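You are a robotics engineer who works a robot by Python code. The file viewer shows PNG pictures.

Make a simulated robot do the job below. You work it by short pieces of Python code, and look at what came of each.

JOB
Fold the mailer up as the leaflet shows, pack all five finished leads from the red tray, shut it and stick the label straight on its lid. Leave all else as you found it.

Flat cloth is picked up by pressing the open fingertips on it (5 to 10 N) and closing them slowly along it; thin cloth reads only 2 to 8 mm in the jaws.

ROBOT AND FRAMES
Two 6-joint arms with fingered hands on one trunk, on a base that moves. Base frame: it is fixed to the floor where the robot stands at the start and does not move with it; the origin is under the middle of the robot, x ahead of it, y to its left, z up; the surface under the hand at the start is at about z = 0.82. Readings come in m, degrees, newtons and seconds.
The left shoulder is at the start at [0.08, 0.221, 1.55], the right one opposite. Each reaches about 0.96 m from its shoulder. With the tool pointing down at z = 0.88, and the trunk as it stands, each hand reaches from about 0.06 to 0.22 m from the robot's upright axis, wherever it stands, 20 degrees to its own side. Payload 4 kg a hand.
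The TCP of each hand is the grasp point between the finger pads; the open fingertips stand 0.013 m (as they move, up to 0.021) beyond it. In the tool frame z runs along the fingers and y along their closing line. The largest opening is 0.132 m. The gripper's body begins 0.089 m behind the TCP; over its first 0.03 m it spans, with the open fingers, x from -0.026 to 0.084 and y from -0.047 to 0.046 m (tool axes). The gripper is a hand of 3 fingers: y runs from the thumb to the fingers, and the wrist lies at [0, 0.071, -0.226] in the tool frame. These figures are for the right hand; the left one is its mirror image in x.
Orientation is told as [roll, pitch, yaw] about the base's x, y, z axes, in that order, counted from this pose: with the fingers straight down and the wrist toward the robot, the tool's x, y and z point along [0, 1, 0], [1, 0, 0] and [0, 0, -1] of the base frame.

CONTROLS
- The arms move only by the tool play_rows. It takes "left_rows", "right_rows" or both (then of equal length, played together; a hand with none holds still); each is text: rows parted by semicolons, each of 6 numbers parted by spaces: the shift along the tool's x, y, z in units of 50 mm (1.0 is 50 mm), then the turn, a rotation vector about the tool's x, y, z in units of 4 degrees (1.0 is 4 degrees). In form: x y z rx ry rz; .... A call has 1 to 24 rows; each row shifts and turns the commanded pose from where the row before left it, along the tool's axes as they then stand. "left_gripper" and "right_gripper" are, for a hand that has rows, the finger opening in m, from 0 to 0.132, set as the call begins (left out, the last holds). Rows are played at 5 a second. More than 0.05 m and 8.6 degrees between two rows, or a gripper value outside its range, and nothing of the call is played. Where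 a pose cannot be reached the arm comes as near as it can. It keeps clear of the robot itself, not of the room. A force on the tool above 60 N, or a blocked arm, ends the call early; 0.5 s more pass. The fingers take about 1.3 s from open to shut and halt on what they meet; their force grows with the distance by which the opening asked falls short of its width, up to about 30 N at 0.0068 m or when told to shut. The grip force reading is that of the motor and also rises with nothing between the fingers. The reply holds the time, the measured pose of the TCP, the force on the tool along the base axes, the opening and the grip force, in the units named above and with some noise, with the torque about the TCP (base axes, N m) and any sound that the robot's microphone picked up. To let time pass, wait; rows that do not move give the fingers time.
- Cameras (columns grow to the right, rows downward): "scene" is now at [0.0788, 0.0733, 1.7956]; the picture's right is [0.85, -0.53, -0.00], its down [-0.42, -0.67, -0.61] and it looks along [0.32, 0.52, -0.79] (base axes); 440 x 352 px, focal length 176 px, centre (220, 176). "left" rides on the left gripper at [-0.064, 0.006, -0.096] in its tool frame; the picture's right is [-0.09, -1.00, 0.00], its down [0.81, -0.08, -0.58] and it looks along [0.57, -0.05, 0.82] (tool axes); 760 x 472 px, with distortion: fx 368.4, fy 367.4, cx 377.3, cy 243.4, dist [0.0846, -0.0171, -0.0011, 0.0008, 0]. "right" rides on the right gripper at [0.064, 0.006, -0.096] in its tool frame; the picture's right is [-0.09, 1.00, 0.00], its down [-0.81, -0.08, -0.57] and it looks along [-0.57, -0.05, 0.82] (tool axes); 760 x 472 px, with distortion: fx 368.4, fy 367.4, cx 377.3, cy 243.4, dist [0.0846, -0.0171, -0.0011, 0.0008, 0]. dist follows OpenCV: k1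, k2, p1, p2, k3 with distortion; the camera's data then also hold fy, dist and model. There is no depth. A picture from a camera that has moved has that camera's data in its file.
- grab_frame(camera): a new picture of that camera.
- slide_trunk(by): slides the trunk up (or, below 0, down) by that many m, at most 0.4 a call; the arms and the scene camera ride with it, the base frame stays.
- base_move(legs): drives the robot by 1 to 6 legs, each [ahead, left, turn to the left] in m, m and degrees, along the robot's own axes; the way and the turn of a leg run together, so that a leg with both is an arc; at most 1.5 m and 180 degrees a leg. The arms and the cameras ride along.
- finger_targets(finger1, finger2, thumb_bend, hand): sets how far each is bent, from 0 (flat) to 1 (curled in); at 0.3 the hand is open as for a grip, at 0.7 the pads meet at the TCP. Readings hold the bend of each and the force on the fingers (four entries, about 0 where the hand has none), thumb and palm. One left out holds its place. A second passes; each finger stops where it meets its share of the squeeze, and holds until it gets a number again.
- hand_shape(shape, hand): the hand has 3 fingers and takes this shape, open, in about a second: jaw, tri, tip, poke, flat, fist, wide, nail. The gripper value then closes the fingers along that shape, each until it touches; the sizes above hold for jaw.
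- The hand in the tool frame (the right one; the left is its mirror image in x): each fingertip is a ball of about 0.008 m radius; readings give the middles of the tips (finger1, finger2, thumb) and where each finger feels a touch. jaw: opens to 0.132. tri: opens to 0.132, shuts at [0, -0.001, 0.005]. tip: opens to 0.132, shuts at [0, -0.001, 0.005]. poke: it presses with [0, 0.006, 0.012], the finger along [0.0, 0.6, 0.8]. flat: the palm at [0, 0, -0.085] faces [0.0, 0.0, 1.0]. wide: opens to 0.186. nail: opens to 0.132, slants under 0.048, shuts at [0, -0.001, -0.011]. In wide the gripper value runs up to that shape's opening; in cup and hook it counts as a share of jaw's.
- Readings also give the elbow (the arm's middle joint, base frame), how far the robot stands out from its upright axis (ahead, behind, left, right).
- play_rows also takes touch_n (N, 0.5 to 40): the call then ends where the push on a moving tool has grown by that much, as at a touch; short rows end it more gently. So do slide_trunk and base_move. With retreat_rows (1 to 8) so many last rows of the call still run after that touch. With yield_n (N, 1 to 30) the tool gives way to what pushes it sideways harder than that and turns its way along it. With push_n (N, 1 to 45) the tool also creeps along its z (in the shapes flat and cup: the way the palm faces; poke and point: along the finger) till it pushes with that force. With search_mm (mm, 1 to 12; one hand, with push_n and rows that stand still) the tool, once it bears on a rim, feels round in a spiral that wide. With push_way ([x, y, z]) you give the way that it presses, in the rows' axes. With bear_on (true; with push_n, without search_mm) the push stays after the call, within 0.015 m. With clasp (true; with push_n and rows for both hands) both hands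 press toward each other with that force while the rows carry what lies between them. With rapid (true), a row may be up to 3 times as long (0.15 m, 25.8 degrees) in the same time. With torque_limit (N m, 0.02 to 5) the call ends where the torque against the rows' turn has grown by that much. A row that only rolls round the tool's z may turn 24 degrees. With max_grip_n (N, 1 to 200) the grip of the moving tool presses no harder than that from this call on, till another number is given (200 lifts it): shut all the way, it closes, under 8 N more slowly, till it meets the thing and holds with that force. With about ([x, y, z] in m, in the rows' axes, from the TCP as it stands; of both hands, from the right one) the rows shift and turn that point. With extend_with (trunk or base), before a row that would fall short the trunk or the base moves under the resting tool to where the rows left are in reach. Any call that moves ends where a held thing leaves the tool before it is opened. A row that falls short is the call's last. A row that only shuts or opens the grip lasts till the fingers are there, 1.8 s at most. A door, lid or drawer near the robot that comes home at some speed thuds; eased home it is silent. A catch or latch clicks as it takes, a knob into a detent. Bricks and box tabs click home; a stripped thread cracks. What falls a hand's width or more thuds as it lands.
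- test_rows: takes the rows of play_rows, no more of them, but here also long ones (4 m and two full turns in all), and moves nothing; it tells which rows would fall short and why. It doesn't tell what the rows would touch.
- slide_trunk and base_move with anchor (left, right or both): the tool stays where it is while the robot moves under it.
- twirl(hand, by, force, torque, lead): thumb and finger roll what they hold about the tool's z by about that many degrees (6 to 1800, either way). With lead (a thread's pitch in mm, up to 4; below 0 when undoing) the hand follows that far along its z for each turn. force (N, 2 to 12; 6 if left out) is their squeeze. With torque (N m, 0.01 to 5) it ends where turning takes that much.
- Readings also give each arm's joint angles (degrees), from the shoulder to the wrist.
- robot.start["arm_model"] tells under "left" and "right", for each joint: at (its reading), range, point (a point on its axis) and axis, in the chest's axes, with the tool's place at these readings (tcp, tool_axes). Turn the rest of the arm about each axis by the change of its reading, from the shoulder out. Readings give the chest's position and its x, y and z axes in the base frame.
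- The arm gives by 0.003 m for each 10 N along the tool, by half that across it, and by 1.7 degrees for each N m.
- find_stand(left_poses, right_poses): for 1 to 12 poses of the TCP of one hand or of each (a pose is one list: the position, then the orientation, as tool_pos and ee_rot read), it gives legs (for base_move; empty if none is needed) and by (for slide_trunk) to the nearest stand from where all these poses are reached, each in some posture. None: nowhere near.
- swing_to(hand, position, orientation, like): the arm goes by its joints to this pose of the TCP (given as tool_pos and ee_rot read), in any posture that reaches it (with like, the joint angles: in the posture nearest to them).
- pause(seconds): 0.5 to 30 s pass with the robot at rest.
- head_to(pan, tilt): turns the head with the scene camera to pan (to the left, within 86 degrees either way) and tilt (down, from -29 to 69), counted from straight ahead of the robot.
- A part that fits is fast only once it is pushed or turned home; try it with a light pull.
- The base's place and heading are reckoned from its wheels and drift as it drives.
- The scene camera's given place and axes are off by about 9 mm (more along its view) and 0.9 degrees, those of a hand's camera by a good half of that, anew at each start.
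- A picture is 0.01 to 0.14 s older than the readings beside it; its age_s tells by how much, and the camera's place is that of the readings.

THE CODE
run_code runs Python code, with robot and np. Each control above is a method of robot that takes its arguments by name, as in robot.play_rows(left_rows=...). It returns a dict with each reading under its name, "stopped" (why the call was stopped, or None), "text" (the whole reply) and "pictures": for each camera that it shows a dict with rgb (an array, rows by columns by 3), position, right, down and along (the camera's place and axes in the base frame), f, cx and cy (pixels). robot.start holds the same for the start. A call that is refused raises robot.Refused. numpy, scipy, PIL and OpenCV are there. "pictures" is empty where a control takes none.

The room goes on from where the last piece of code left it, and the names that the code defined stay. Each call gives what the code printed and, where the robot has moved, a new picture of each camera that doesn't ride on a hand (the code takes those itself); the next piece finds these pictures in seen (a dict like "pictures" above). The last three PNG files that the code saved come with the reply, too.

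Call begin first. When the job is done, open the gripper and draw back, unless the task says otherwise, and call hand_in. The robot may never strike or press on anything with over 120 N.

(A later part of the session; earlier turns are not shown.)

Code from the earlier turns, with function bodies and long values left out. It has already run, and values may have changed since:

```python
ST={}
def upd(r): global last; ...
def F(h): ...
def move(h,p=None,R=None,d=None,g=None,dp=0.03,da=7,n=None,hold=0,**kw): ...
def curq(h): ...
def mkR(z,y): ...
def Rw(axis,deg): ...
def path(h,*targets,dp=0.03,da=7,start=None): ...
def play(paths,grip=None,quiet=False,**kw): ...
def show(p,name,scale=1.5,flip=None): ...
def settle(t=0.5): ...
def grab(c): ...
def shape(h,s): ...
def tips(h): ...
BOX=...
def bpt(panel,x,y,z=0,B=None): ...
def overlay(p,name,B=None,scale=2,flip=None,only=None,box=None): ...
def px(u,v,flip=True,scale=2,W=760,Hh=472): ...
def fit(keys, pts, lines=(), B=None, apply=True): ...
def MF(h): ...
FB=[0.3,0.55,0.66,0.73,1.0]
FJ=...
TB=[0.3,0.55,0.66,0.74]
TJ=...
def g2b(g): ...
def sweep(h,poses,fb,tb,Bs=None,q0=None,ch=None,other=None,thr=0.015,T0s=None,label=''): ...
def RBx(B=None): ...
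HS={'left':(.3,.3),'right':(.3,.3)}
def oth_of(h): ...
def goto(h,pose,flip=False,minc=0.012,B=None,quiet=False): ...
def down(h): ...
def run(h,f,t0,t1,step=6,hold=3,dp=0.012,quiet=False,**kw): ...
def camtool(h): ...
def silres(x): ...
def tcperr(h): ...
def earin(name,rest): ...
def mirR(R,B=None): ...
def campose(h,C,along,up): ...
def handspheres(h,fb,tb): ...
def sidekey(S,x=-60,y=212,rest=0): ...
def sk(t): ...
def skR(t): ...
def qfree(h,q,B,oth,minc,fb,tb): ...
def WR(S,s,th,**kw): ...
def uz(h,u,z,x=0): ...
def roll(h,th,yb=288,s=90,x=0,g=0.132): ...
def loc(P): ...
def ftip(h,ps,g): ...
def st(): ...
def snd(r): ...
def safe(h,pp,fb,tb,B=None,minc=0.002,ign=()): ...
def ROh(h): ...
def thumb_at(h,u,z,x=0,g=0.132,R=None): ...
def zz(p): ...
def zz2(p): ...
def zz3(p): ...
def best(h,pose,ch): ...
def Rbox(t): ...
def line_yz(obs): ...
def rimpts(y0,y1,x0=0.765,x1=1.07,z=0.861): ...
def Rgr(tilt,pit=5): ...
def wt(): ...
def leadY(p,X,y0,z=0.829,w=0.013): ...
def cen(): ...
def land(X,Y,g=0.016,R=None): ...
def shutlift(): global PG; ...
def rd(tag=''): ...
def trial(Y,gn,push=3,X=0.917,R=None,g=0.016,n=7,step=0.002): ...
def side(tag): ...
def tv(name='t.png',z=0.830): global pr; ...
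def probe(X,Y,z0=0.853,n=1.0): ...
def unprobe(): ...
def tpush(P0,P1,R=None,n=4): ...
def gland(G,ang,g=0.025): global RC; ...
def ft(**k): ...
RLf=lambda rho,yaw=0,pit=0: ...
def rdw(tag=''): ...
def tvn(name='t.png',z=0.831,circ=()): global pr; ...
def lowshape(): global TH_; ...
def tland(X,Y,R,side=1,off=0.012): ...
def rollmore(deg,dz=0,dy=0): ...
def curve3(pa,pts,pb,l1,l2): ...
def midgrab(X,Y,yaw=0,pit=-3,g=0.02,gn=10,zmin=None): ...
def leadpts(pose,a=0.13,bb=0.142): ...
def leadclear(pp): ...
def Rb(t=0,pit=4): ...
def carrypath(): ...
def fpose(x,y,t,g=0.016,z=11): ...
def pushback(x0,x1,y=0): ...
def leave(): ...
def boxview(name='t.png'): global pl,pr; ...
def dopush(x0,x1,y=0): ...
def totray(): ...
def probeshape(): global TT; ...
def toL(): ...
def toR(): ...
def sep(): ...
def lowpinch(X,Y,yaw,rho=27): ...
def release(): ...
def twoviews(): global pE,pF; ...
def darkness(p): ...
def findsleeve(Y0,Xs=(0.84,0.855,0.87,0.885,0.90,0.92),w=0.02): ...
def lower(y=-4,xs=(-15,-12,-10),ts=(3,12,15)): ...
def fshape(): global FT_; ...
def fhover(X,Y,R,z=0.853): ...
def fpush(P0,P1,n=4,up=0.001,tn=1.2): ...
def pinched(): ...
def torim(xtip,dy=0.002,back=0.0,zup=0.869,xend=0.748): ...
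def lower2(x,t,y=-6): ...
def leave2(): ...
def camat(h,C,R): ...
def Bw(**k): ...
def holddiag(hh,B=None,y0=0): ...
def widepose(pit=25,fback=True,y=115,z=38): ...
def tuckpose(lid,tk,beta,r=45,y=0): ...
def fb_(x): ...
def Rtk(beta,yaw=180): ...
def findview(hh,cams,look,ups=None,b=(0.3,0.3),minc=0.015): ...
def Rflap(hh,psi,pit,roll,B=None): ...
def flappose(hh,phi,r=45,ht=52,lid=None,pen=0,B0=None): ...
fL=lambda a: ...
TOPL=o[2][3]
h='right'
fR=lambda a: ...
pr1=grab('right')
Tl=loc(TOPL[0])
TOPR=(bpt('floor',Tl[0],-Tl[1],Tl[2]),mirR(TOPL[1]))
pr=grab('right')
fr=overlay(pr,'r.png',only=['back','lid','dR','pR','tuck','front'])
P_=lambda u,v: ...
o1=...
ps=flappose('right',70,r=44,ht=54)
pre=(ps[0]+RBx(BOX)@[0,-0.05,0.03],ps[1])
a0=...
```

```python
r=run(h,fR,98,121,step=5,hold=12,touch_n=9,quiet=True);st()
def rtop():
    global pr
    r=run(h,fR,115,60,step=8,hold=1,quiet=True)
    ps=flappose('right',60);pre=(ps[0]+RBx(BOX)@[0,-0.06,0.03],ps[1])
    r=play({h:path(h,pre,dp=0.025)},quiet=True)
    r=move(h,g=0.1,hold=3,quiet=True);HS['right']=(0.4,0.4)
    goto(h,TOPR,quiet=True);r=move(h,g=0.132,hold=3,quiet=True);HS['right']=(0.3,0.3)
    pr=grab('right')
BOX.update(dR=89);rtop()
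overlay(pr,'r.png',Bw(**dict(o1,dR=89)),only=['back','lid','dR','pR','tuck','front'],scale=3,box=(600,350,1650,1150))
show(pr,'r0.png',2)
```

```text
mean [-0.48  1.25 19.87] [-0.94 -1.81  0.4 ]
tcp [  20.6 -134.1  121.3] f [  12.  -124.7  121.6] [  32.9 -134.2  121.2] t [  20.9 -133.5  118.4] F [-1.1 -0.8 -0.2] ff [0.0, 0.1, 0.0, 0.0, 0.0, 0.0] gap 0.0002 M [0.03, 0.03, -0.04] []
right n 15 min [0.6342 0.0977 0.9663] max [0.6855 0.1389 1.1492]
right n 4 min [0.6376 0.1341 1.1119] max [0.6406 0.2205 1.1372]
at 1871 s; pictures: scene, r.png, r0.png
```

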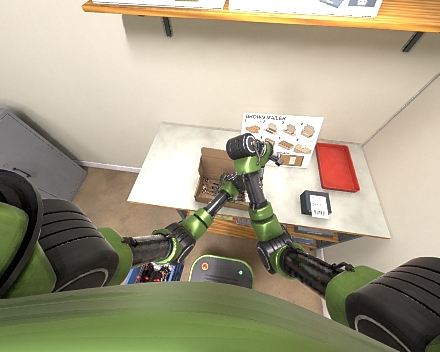

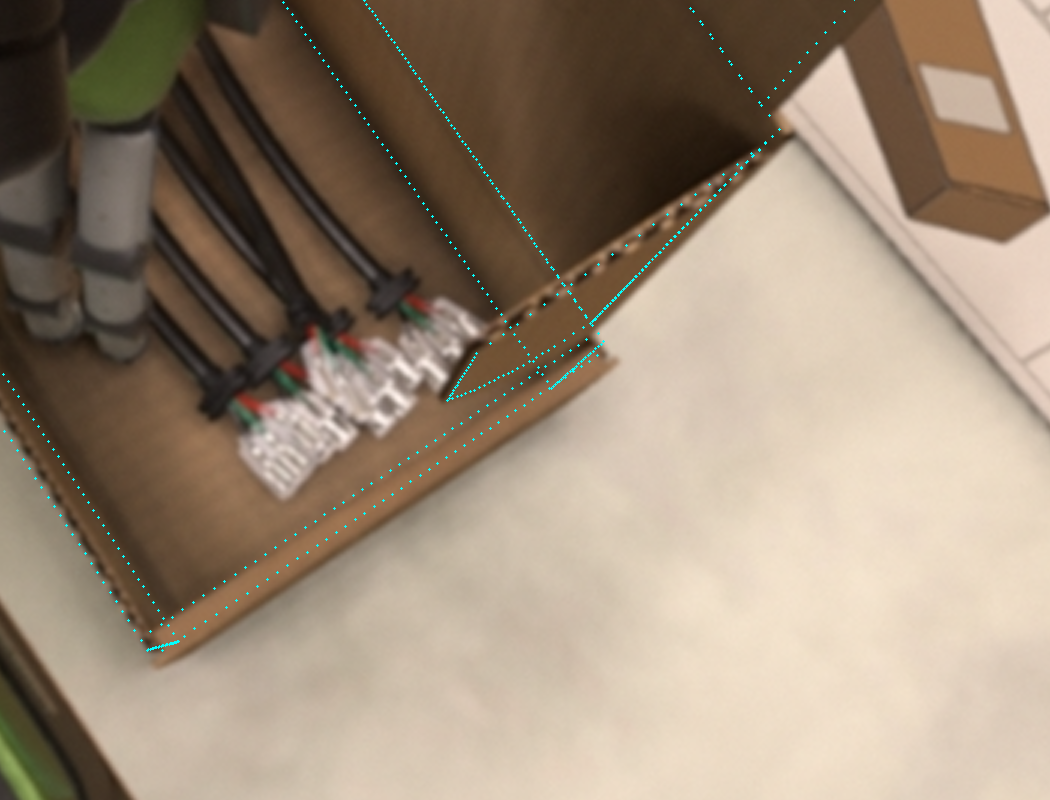

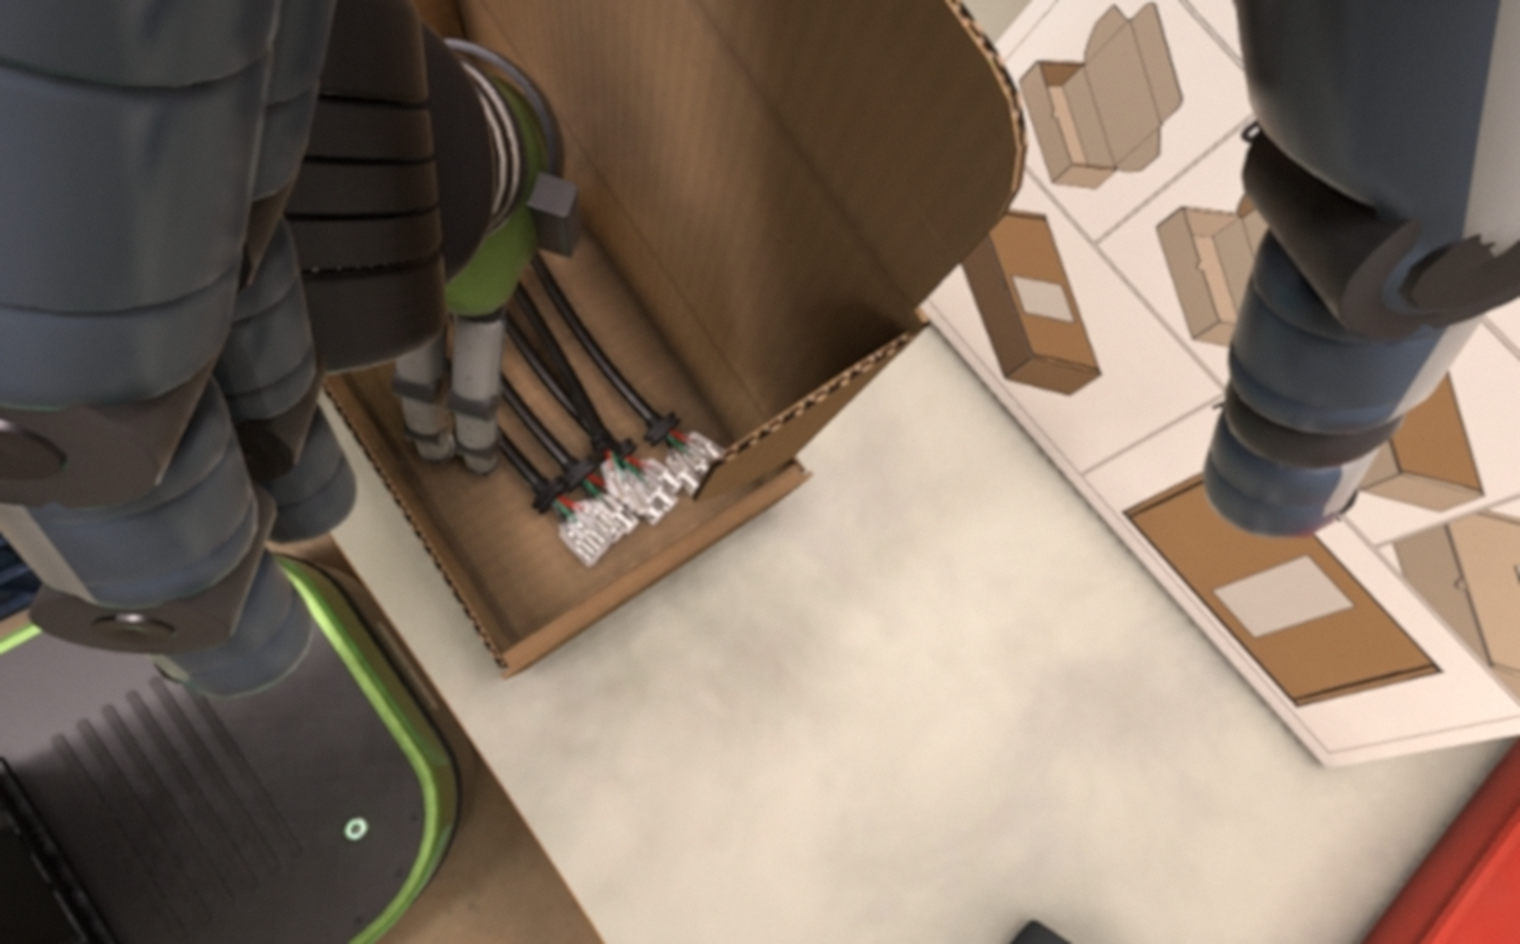

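```python
BOX.update(dR=91)
h='right';r=move(h,d=[-0.02,-0.10,0.0],quiet=True)
h='left';P,R=ST[h]
pp=path(h,(P+[0,0,0.02],R),(P+[-0.003,0,0.085],R),(P+[-0.05,0.03,0.16],R),(P+[-0.09,0.2,0.17],R),dp=0.025)
r=play({h:safe(h,pp,0.3,0.3,minc=0.0,ign=('floor','table'))},quiet=True)
shape('left','wide');print(tips(h).tolist(),last['left_finger_gap'],last.get('left_bend') ,[k for k in last if k.startswith('left')])
for g in (0.17,0.156):
    r=move(h,g=g,hold=4,quiet=True);print(g,tips(h).tolist(),last['left_finger_gap'])
pl=grab('left');show(pl,'l.png',1.5)
r=move(h,g=0.186,hold=3,quiet=True)
```

```text
[[-0.0114, 0.1005, -0.0115], [0.0118, 0.1008, -0.0119], [0.0, -0.1015, -0.0137]] 0.1847 [0.03, 0.03, 0.2] ['left_tool_pos', 'left_ee_rot', 'left_ft_force', 'left_moment', 'left_finger_gap', 'left_gripper_force', 'left_shape', 'left_bend', 'left_finger forces', 'left_fingertips', 'left_joint angles', 'left_elbow']
0.17 [[-0.0123, 0.0928, -0.007], [0.0123, 0.0922, -0.0069], [-0.0006, -0.0947, -0.008]] 0.1703
0.156 [[-0.0113, 0.086, -0.0015], [0.0126, 0.0865, -0.002], [-0.0003, -0.0875, -0.0024]] 0.1572
at 1883 s; pictures: scene, l.png
```

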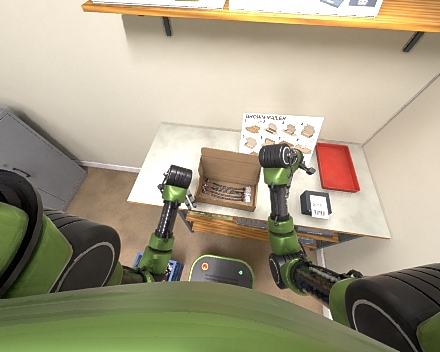

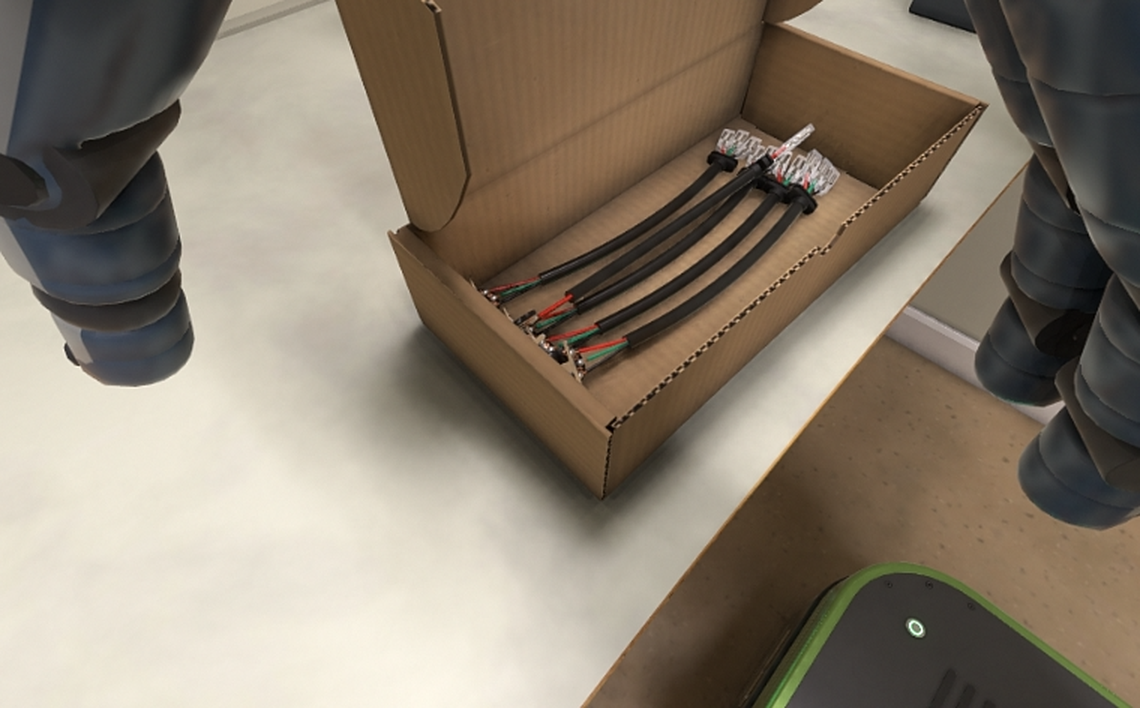

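```python
FB=[0.03,0.16]+list(FB[-5:]) if len(FB)==5 else FB
FJ=np.vstack([[[0.076,-0.062,0.095,-0.033,0.1005,-0.0117],[0.071,-0.056,0.086,-0.025,0.0862,-0.002]],np.array(FJ)[-5:]])
TB=[0.03,0.16]+list(TB[-4:]) if len(TB)==4 else TB
TJ=np.vstack([[[-0.064,-0.06,-0.087,-0.032,-0.1015,-0.0137],[-0.060,-0.055,-0.078,-0.024,-0.0875,-0.0024]],np.array(TJ)[-4:]])
print(FB,TB)
HS['left']=(0.03,0.03)
WP=widepose(25,False,y=144,z=48)
pre=(WP[0]-0.06*WP[1][:,2],WP[1])
q=best('left',pre,None)[0]
sweep('left',[pre],0.03,0.03,BOX,q0=q,thr=0.03);sweep('left',[WP],0.03,0.03,BOX,q0=q,thr=0.03);sweep('left',[WP],0.16,0.16,Bw(lid=88),q0=q,thr=0.02)
print(curq('left'))
```

```text
[0.03, 0.16, 0.3, 0.55, 0.66, 0.73, 1.0] [0.03, 0.16, 0.3, 0.55, 0.66, 0.74]
 left q [31, 13, 59, 75, -75, 149] -> [31, 13, 59, 75, -75, 149] margin 23 minq2 13 bad [] | 
 left q [24, 10, 58, 78, -68, 147] -> [24, 10, 58, 78, -68, 147] margin 25 minq2 10 bad [] | t_tip/sL 9@0, t_mid/sL 9@0, f_mid/sL 10@0, t_tip/back 10@0, t_tip/eBL 10@0, f_tip/sL 11@0, t_mid/eBL 11@0, t_mid/back 11@0, f_mid/front 12@0, f_tip/eFL 12@0, f_tip/front 12@0, f_mid/eFL 13@0, f_mid/pL 13@0, t_mid/pL 15@0, f_tip/pL 15@0, t_tip/pL 15@0, cam/table 16@0, t_tip/iL 16@0, t_mid/iL 17@0, f_tip/iL 17@0, f_mid/iL 17@0, t_tip/lid 19@0, t_mid/lid 20@0, t_tip/dL 21@0, t_mid/dL 21@0, f_prox/sL 28@0, f_prox/pL 28@0, t_prox/pL 29@0, t_prox/sL 29@0
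 left q [24, 10, 58, 78, -68, 147] -> [24, 10, 58, 78, -68, 147] margin 25 minq2 10 bad [] | t_tip/sL -4@0, t_tip/eBL -3@0, t_tip/back -3@0, f_mid/sL -1@0, f_tip/sL -1@0, t_mid/sL -1@0, f_tip/front 0@0, f_tip/eFL 0@0, f_mid/eFL 1@0, f_mid/front 1@0, t_mid/eBL 2@0, t_mid/back 2@0, f_mid/pL 3@0, t_tip/iL 3@0, f_tip/iL 4@0, f_tip/pL 4@0, f_mid/iL 6@0, t_mid/iL 6@0, t_tip/dL 7@0, t_mid/pL 9@0, t_tip/pL 9@0, t_mid/dL 11@0, f_tip/tuck 11@0, f_mid/tuck 12@0, t_tip/lid 13@0, f_mid/lid 13@0, f_tip/lid 13@0, t_mid/lid 14@0, cam/table 16@0, f_tip/dL 17@0, f_mid/dL 17@0
[  -6.5  -12.5  126.8  -27.6  -84.2 -138.9]
at 1883 s; pictures: none, as the robot has not moved
```

```python
h='left'
pre2=(WP[0]-0.08*WP[1][:,2]+[0,0,0.03],WP[1])
goto(h,pre2,quiet=True)
pp=path(h,pre,WP,dp=0.012)
r=play({h:safe(h,pp,0.03,0.03,minc=0.004)+[WP]*2},touch_n=3,quiet=True);st()
pl=grab('left');overlay(pl,'l.png',only=['floor','front','back','sL'])
pr=grab('right');show(pr,'r.png',1.5)
```

```text
left n 17 min [0.5722 0.4967 0.9932] max [0.7443 0.5709 1.0751]
left n 25 min [0.6948 0.5276 0.902 ] max [0.7754 0.6755 1.0733]
left n 12 min [0.6604 0.603  0.8898] max [0.6881 0.6544 0.9325]
tcp [  2.7 145.1  50.4] f [-99.2 160.8  44.4] [-100.6  151.8   66.9] t [104.7 157.7  55.8] F [-0.7 -0.3 -0.1] ff [0.0, 0.0, 0.0, 0.1, 0.0, 0.0] gap 0.1845 M [0.01, 0.04, -0.03] []
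at 1900 s; pictures: scene, l.png, r.png
```

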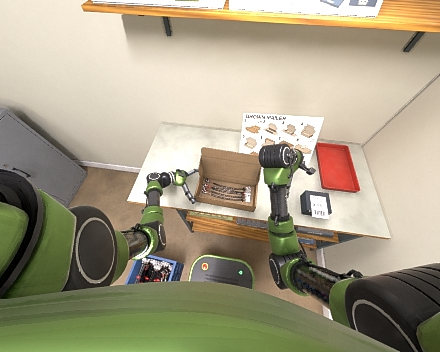

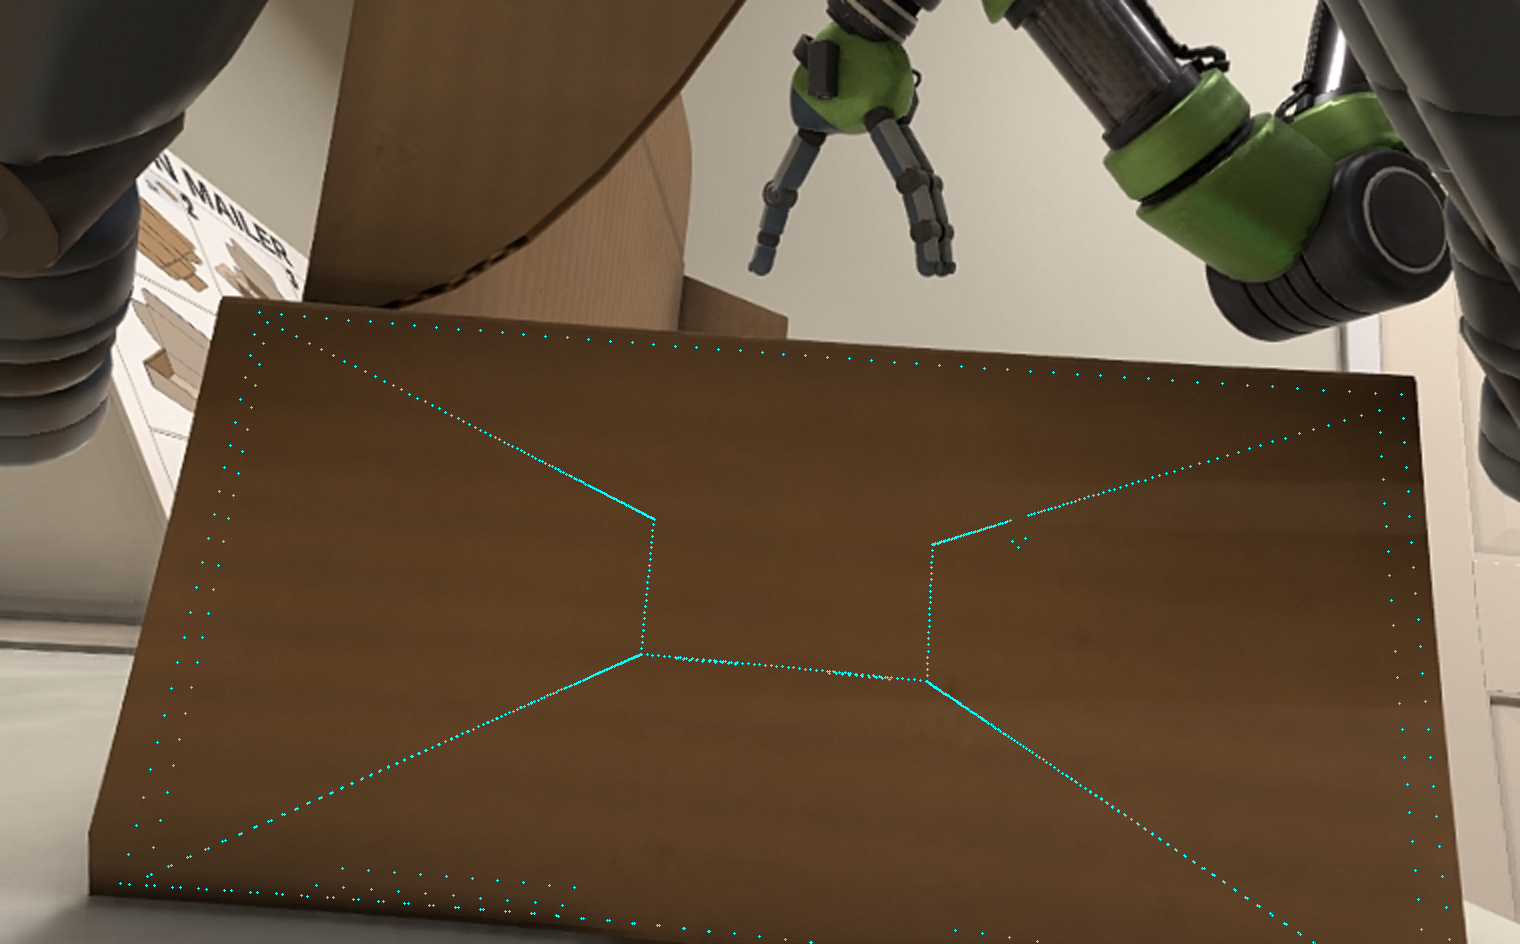

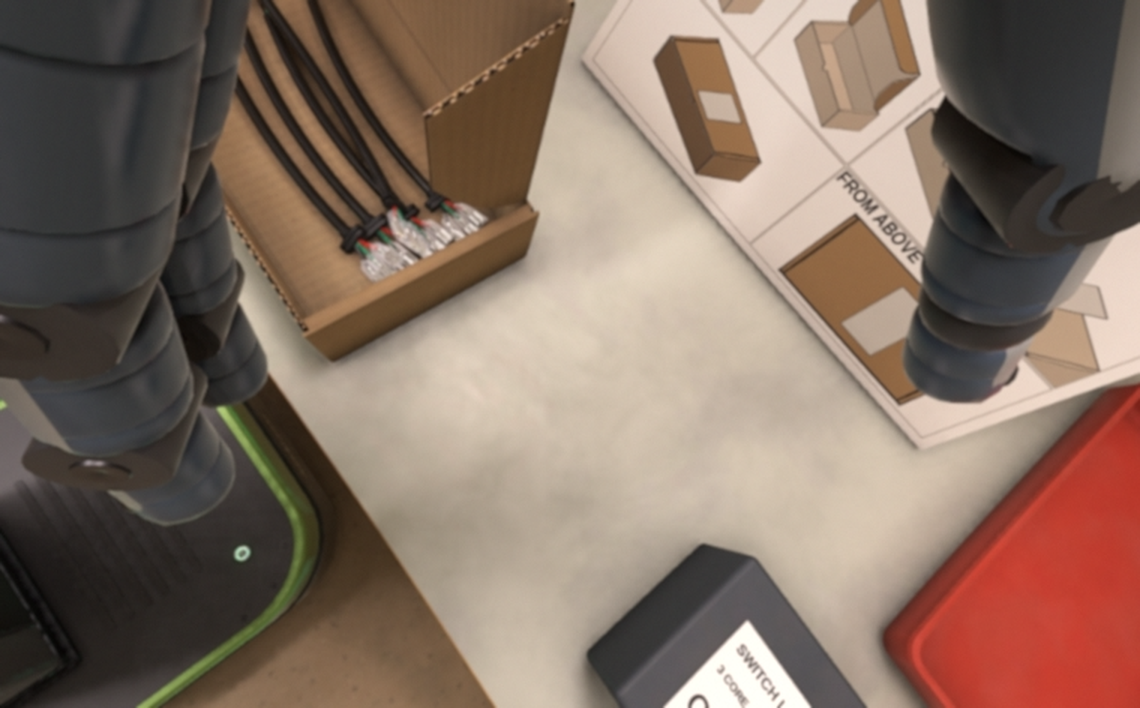

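```python
r=move(h,d=RBx(BOX)@[0,-0.004,-0.001],n=2,quiet=True)
r=move(h,g=0.165,hold=3,quiet=True,max_grip_n=5);st()
r=move(h,g=0.14,hold=7,quiet=True,max_grip_n=5);st();print(last.get('left_touch'),last['left_gripper_force'])
r=move(h,g=0.14,hold=5,quiet=True,max_grip_n=12);st();print(last.get('left_touch'),last['left_gripper_force']);HS['left']=(0.16,0.16)
plW=grab('left');overlay(plW,'l.png',only=['floor','front','back','sL'])
```

```text
tcp [  2.8 141.9  47.7] f [-86.2 151.   38. ] [-88.2 142.3  60.8] t [ 92.6 147.5  50.7] F [0.3 0.6 0.3] ff [0.2, 2.1, 0.0, 0.1, 2.8, 0.1] gap 0.1675 M [0.03, -0.04, 0.08] []
tcp [  2.6 142.   47.9] f [-85.5 150.4  38.6] [-87.5 142.3  60.4] t [ 92.4 147.6  50.9] F [-0.4  0.4  1.4] ff [0.7, 2.6, 0.0, 0.1, 3.0, 0.1] gap 0.1637 M [-0.02, -0.03, -0.02] []
[[-0.0108, 0.0793, -0.0109], [0.0127, 0.0801, -0.0218], [0.0012, -0.0767, -0.0157]] 5.1
tcp [  2.6 142.   47.9] f [-84.9 151.2  38.5] [-87.5 142.3  60.4] t [ 92.4 147.6  50.9] F [-0.4  0.5  1.6] ff [1.5, 2.3, 0.1, 0.1, 3.1, 0.0] gap 0.1636 M [0.0, -0.02, 0.01] []
[[-0.0108, 0.0793, -0.0114], [0.0132, 0.0771, -0.0223], [0.0015, -0.0768, -0.0157]] 5.1
at 1907 s; pictures: scene, l.png
```

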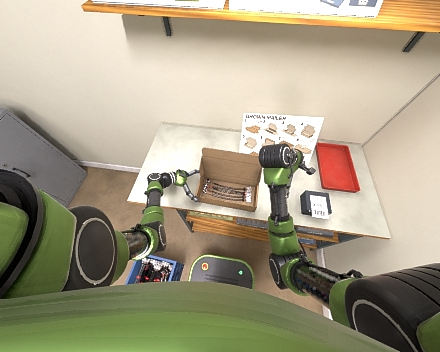

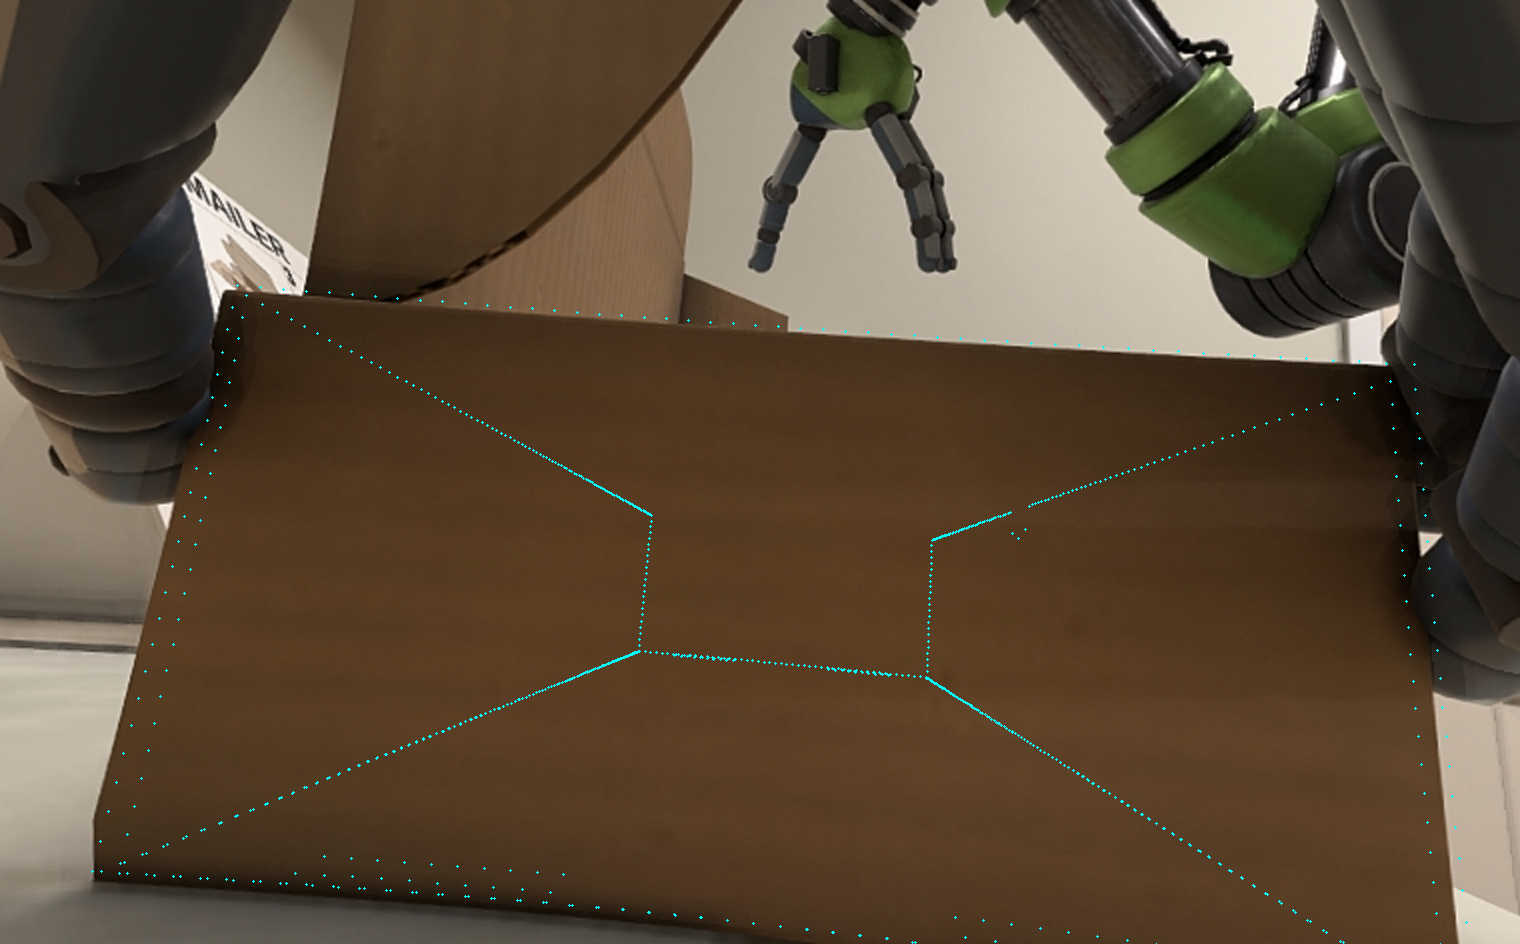

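```python
h='left'
r=move(h,g=0.186,hold=4,quiet=True,max_grip_n=200);HS['left']=(0.03,0.03)
r=play({h:path(h,pre,pre2,(pre2[0]+[0,0.02,0.05],pre2[1]),dp=0.02)},quiet=True)
shape('left','jaw');HS['left']=(0.3,0.3)
BOX['y']-=0.003
def spinepose(x=-10,y=158.5,z=75+7.2,lean=20):
    R=RBx(BOX)@Rw([1,0,0],-lean)@mkR([0,0,-1],[0,-1,0]);return bpt('floor',x,y,z)-R@np.array([0,0.074,0.005]),R
SP=spinepose();print(SP[1][:,2])
q=best('left',SP,None);print(fb_(q))
for l in (2,45,90): sweep('left',[SP],0.3,0.3,Bw(lid=l,tuck=90 if l>2 else 0),q0=q[0],thr=0.03)
goto(h,(SP[0]+[0,0.02,0.07],SP[1]),quiet=True)
r=move(h,SP[0]+[0,0.003,0.02],SP[1],hold=2,quiet=True);st()
pl=grab('left');fl=overlay(pl,'l.png',only=['floor','front','back','pL','sL','dL','lid'])
```

```text
[-0.0155 -0.3417 -0.9397]
[7, 7, 88, -20, -92, -100]/23
 left q [7, 7, 88, -20, -92, -100] -> [7, 7, 88, -20, -92, -100] margin 23 minq2 7 bad [] | f_tip/sL 0@0, f_tip/pL 0@0, f_tip/iL 3@0, f_tip/eFL 9@0, f_tip/eBL 17@0, f_mid/sL 21@0, f_mid/pL 21@0, f_mid/dL 22@0, f_mid/iL 23@0, f_tip/dL 23@0, t_tip/table 25@0, f_mid/eFL 29@0
 left q [7, 7, 88, -20, -92, -100] -> [7, 7, 88, -20, -92, -100] margin 23 minq2 7 bad [] | f_tip/sL 0@0, f_tip/pL 0@0, f_tip/iL 3@0, f_tip/dL 5@0, f_mid/dL 7@0, f_tip/eFL 9@0, f_tip/eBL 17@0, f_mid/sL 21@0, f_mid/pL 21@0, f_mid/iL 23@0, f_mid/lid 24@0, t_tip/table 25@0, f_prox/dL 27@0, f_tip/lid 27@0, f_prox/lid 28@0, f_mid/eFL 29@0
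 left q [7, 7, 88, -20, -92, -100] -> [7, 7, 88, -20, -92, -100] margin 23 minq2 7 bad [] | f_tip/sL 0@0, f_tip/pL 0@0, f_tip/iL 3@0, f_tip/lid 5@0, f_tip/dL 5@0, f_tip/eFL 9@0, f_tip/eBL 17@0, f_mid/sL 21@0, f_mid/pL 21@0, f_mid/iL 23@0, f_mid/lid 23@0, f_mid/dL 23@0, t_tip/table 25@0, f_mid/eFL 29@0
left n 50 min [0.6515 0.6239 0.8935] max [0.7664 0.7293 0.9721]
tcp [ -9.3 231.5  83.4] f [-21.5 160.2 103.7] [  3.7 159.9 103.4] t [ -9.4 300.7  54. ] F [-0.7 -0.1 -0.4] ff [0.0, 0.1, 0.0, 0.0, 0.1, 0.0] gap 0.1317 M [0.01, 0.01, -0.02] []
at 1925 s; pictures: scene, l.png
```

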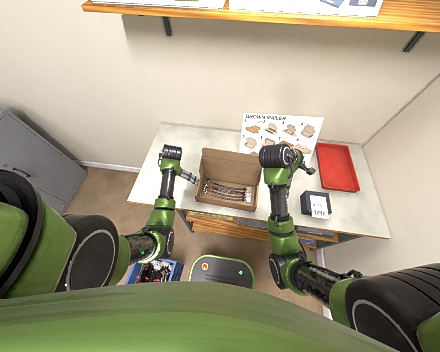

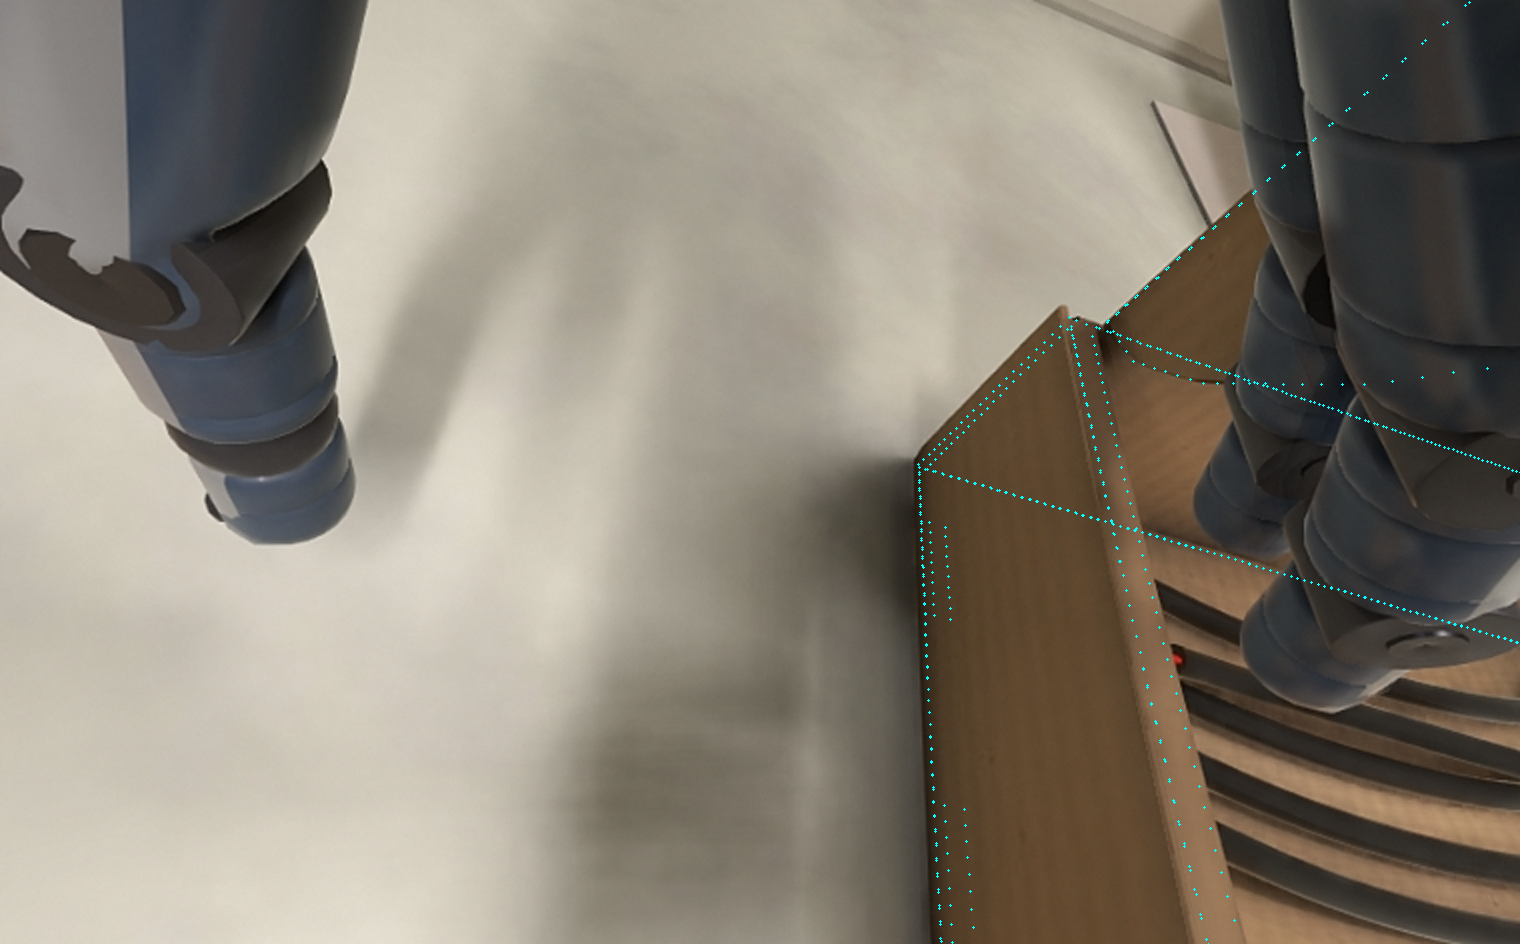

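```python
t=loc(wt()[:2].mean(0));print(t)
r=move(h,d=RBx(BOX)@[0,(157.3-t[1])/1000,-0.012],dp=0.004,hold=1,quiet=True);t=loc(wt()[:2].mean(0));print(t)
r=move(h,d=RBx(BOX)@[0,(157.3-t[1])/1000,-0.016],dp=0.002,touch_n=1.5,quiet=True);st();print([None if x is None else loc(ST[h][0]+ST[h][1]@np.array(x)) for x in last.get('left_touch') or []])
pl=grab('left');show(pl,'l.png',2)
```

```text
[ -9.  160.1 103.5]
[-10.2 158.6  90.6]
!! stopped in row 9 (left hand): the force on the tool changed by as much as was asked; the commanded pose now lies on the row's line, as far along as the tool got
tcp [ -8.7 229.6  58.8] f [-21.  158.6  79. ] [  4.2 158.   78.9] t [ -8.9 298.6  29.3] F [ 0.3 -0.6  0.6] ff [0.6, 0.4, 0.1, 0.0, 0.0, 0.0] gap 0.1318 M [-0.08, 0.01, -0.03] []
[array([-21.3, 156.4,  72.6]), array([  3.1, 156.2,  72.1]), None]
at 1929 s; pictures: scene, l.png
```

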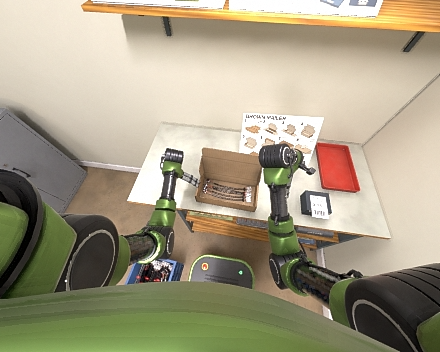

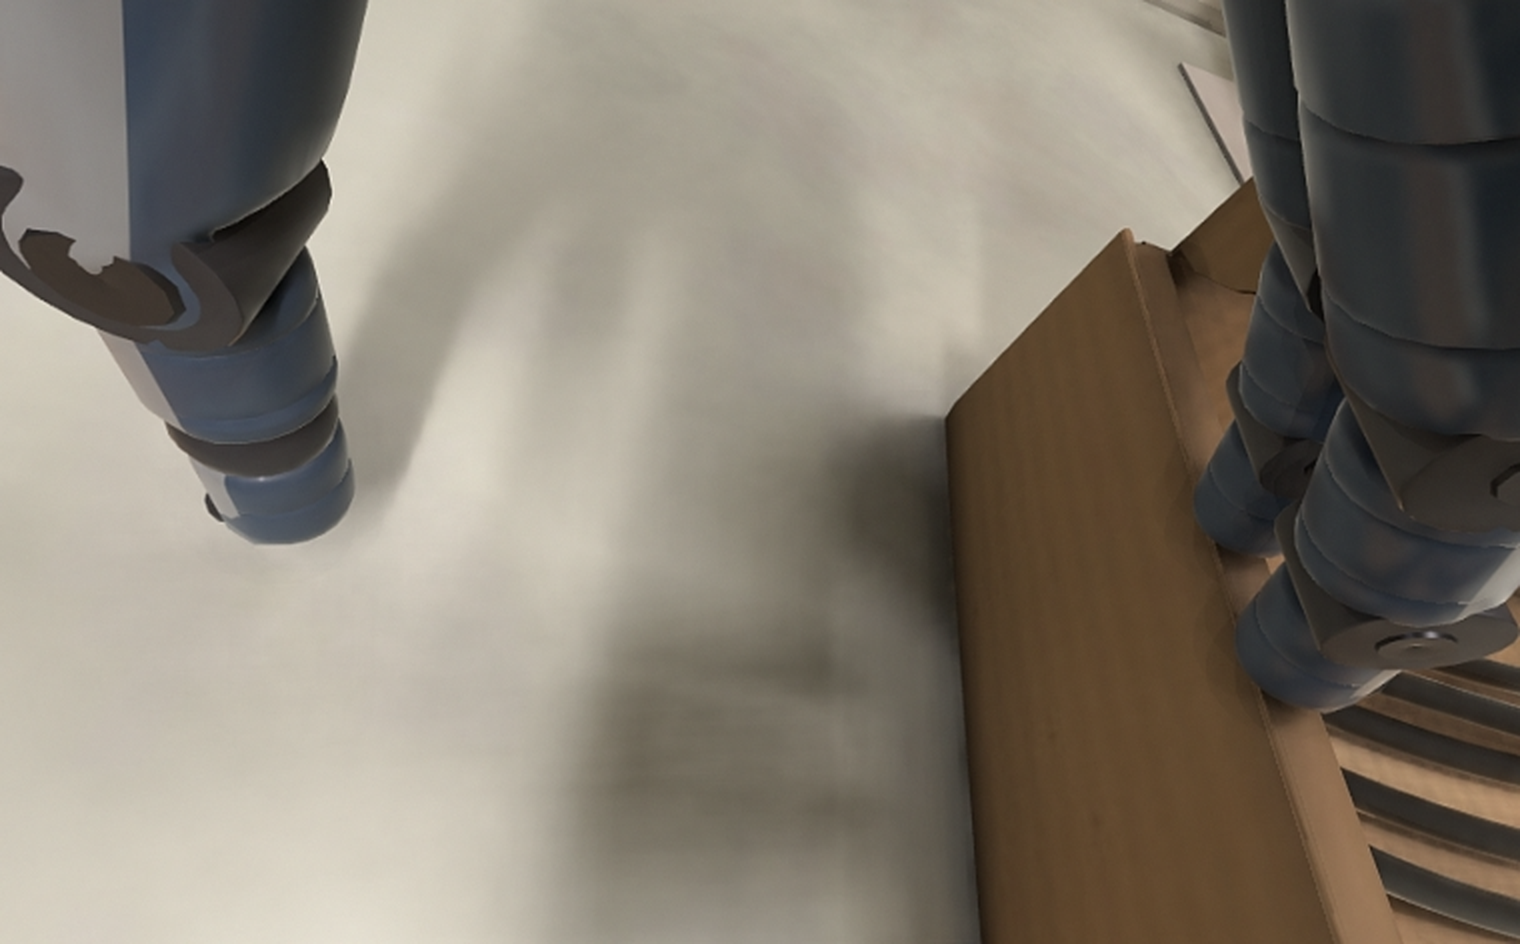

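```python
r=move(h,d=RBx(BOX)@[0,-0.0005,0.003],n=1,quiet=True)
t=loc(wt()[:2].mean(0));print(t)
r=move(h,d=RBx(BOX)@[0,(156.3-t[1])/1000,0],n=1,hold=1,quiet=True)
r=move(h,d=[0,0,-0.008],dp=0.002,touch_n=1.5,quiet=True)
r=move(h,hold=7,push_n=16,bear_on=True,push_way=down(h),quiet=True);st();print([None if x is None else loc(ST[h][0]+ST[h][1]@np.array(x)) for x in last.get('left_touch') or []])
plS=grab('left');overlay(plS,'l.png',only=['floor','pL','sL','dL','lid'])
```

```text
[ -8.9 157.6  80.6]
!! stopped in row 3 (left hand): the force on the tool changed by as much as was asked; the commanded pose now lies on the row's line, as far along as the tool got
tcp [ -7.1 227.9  54. ] f [-20.1 154.9  78.2] [  3.9 155.2  79.2] t [ -6.9 296.1  22.3] F [-0.9  0.1 17.3] ff [9.6, 7.5, 0.0, 0.0, 0.0, 0.1] gap 0.1318 M [-1.22, -0.3, -0.07] []
[array([-19.8, 153.9,  73.4]), array([  4.3, 154.7,  73.8]), None]
at 1933 s; pictures: scene, l.png
```

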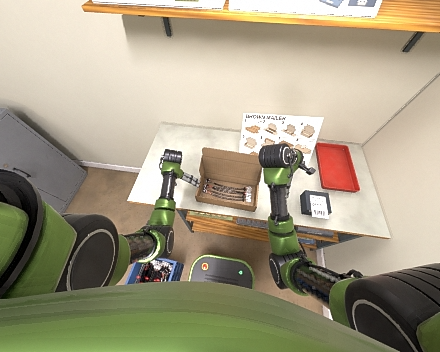

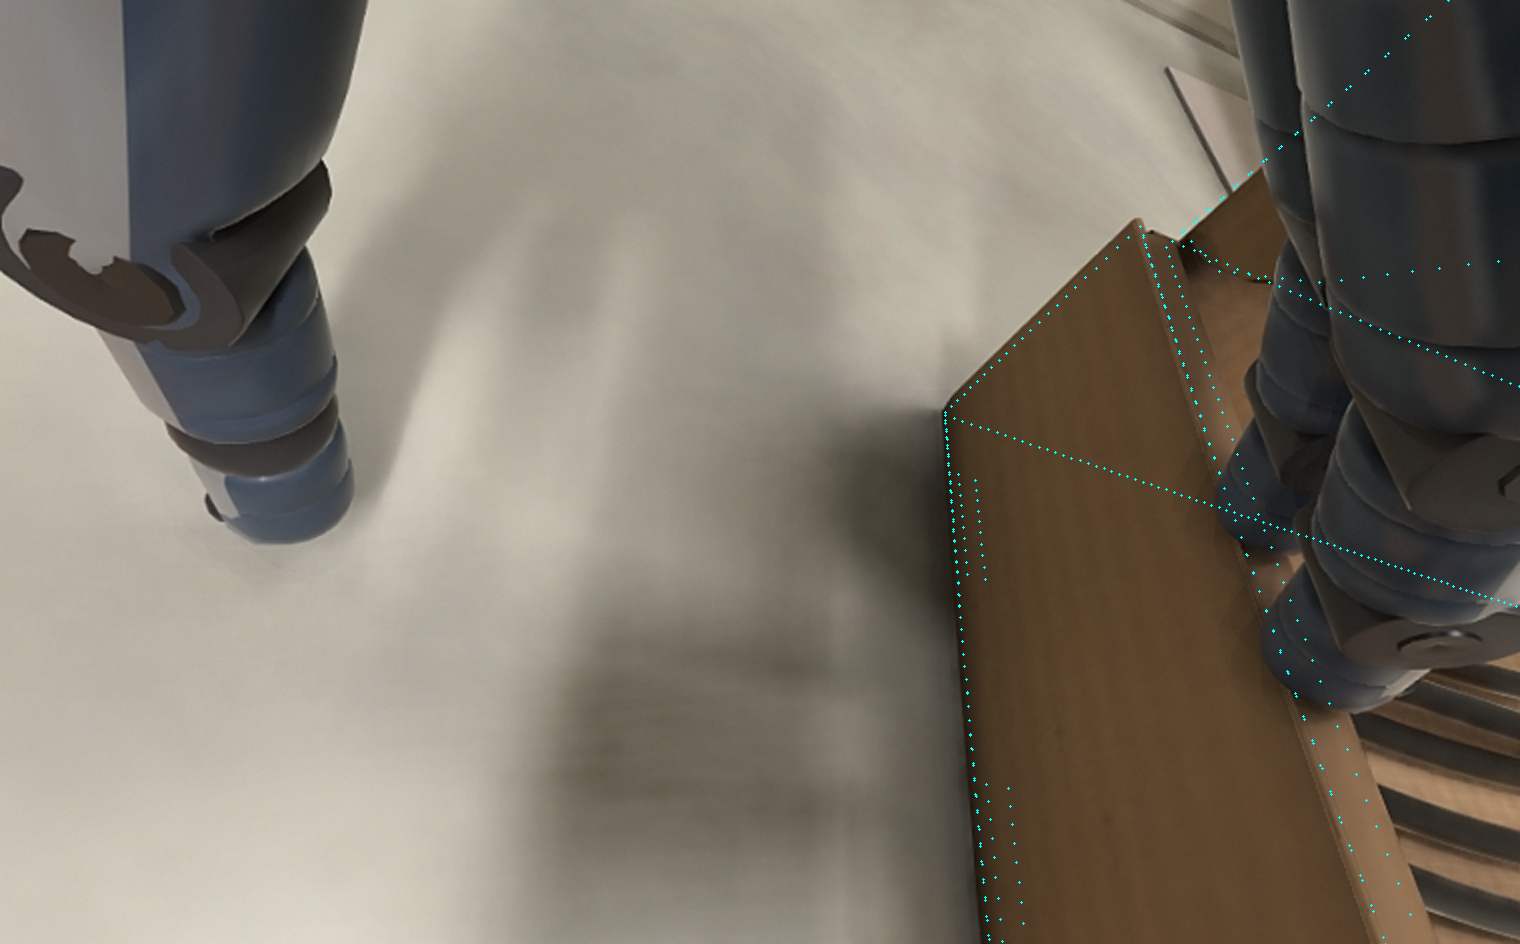

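```python
BOX['y']-=0.0008
h='right';r=move(h,g=0.05,hold=4,quiet=True);HS['right']=(0.55,0.55)
YP=40
TP=tuckpose(2,0,8,r=45,y=YP)
pre=(TP[0]-0.06*TP[1][:,2],TP[1])
goto(h,pre,quiet=True)
def flexpose(l): return tuckpose(l,0,np.interp(l,[-15,2,90],[-5,8,72]),r=45,y=YP)
L=list(range(2,90,8));sweep(h,[flexpose(l) for l in L],0.69,0.69,[Bw(lid=l) for l in L],other=oth_of(h),thr=0.025)
T=list(range(0,101,10));sweep(h,[tuckpose(2,t,np.interp(t,[0,100],[8,85]),r=45,y=YP) for t in T],0.69,0.69,[Bw(tuck=t) for t in T],other=oth_of(h),thr=0.025)
settle();pr=grab('right');fr=overlay(pr,'r.png',only=['floor','front','back','lid','tuck','dL','pL'])
```

```text
right n 4 min [0.6396 0.1416 1.1163] max [0.6952 0.2161 1.1318]
right n 6 min [0.7042 0.2502 1.136 ] max [0.7208 0.4191 1.153 ]
 right q [-36, 24, 97, -28, -81, -148] -> [-76, -4, 73, -110, -85, -66] margin 24 minq2 -8 bad [] | f_tip/tuck 0@5, t_tip/tuck 0@9, t_mid/tuck 9@0, f_mid/tuck 15@10
 right q [-36, 24, 97, -28, -81, -148] -> [-53, 3, 70, -135, -73, -55] margin 24 minq2 -1 bad [] | f_tip/tuck 0@1, t_tip/tuck 0@4, t_mid/tuck 9@0, f_mid/tuck 14@10
at 1941 s; pictures: scene, r.png
```

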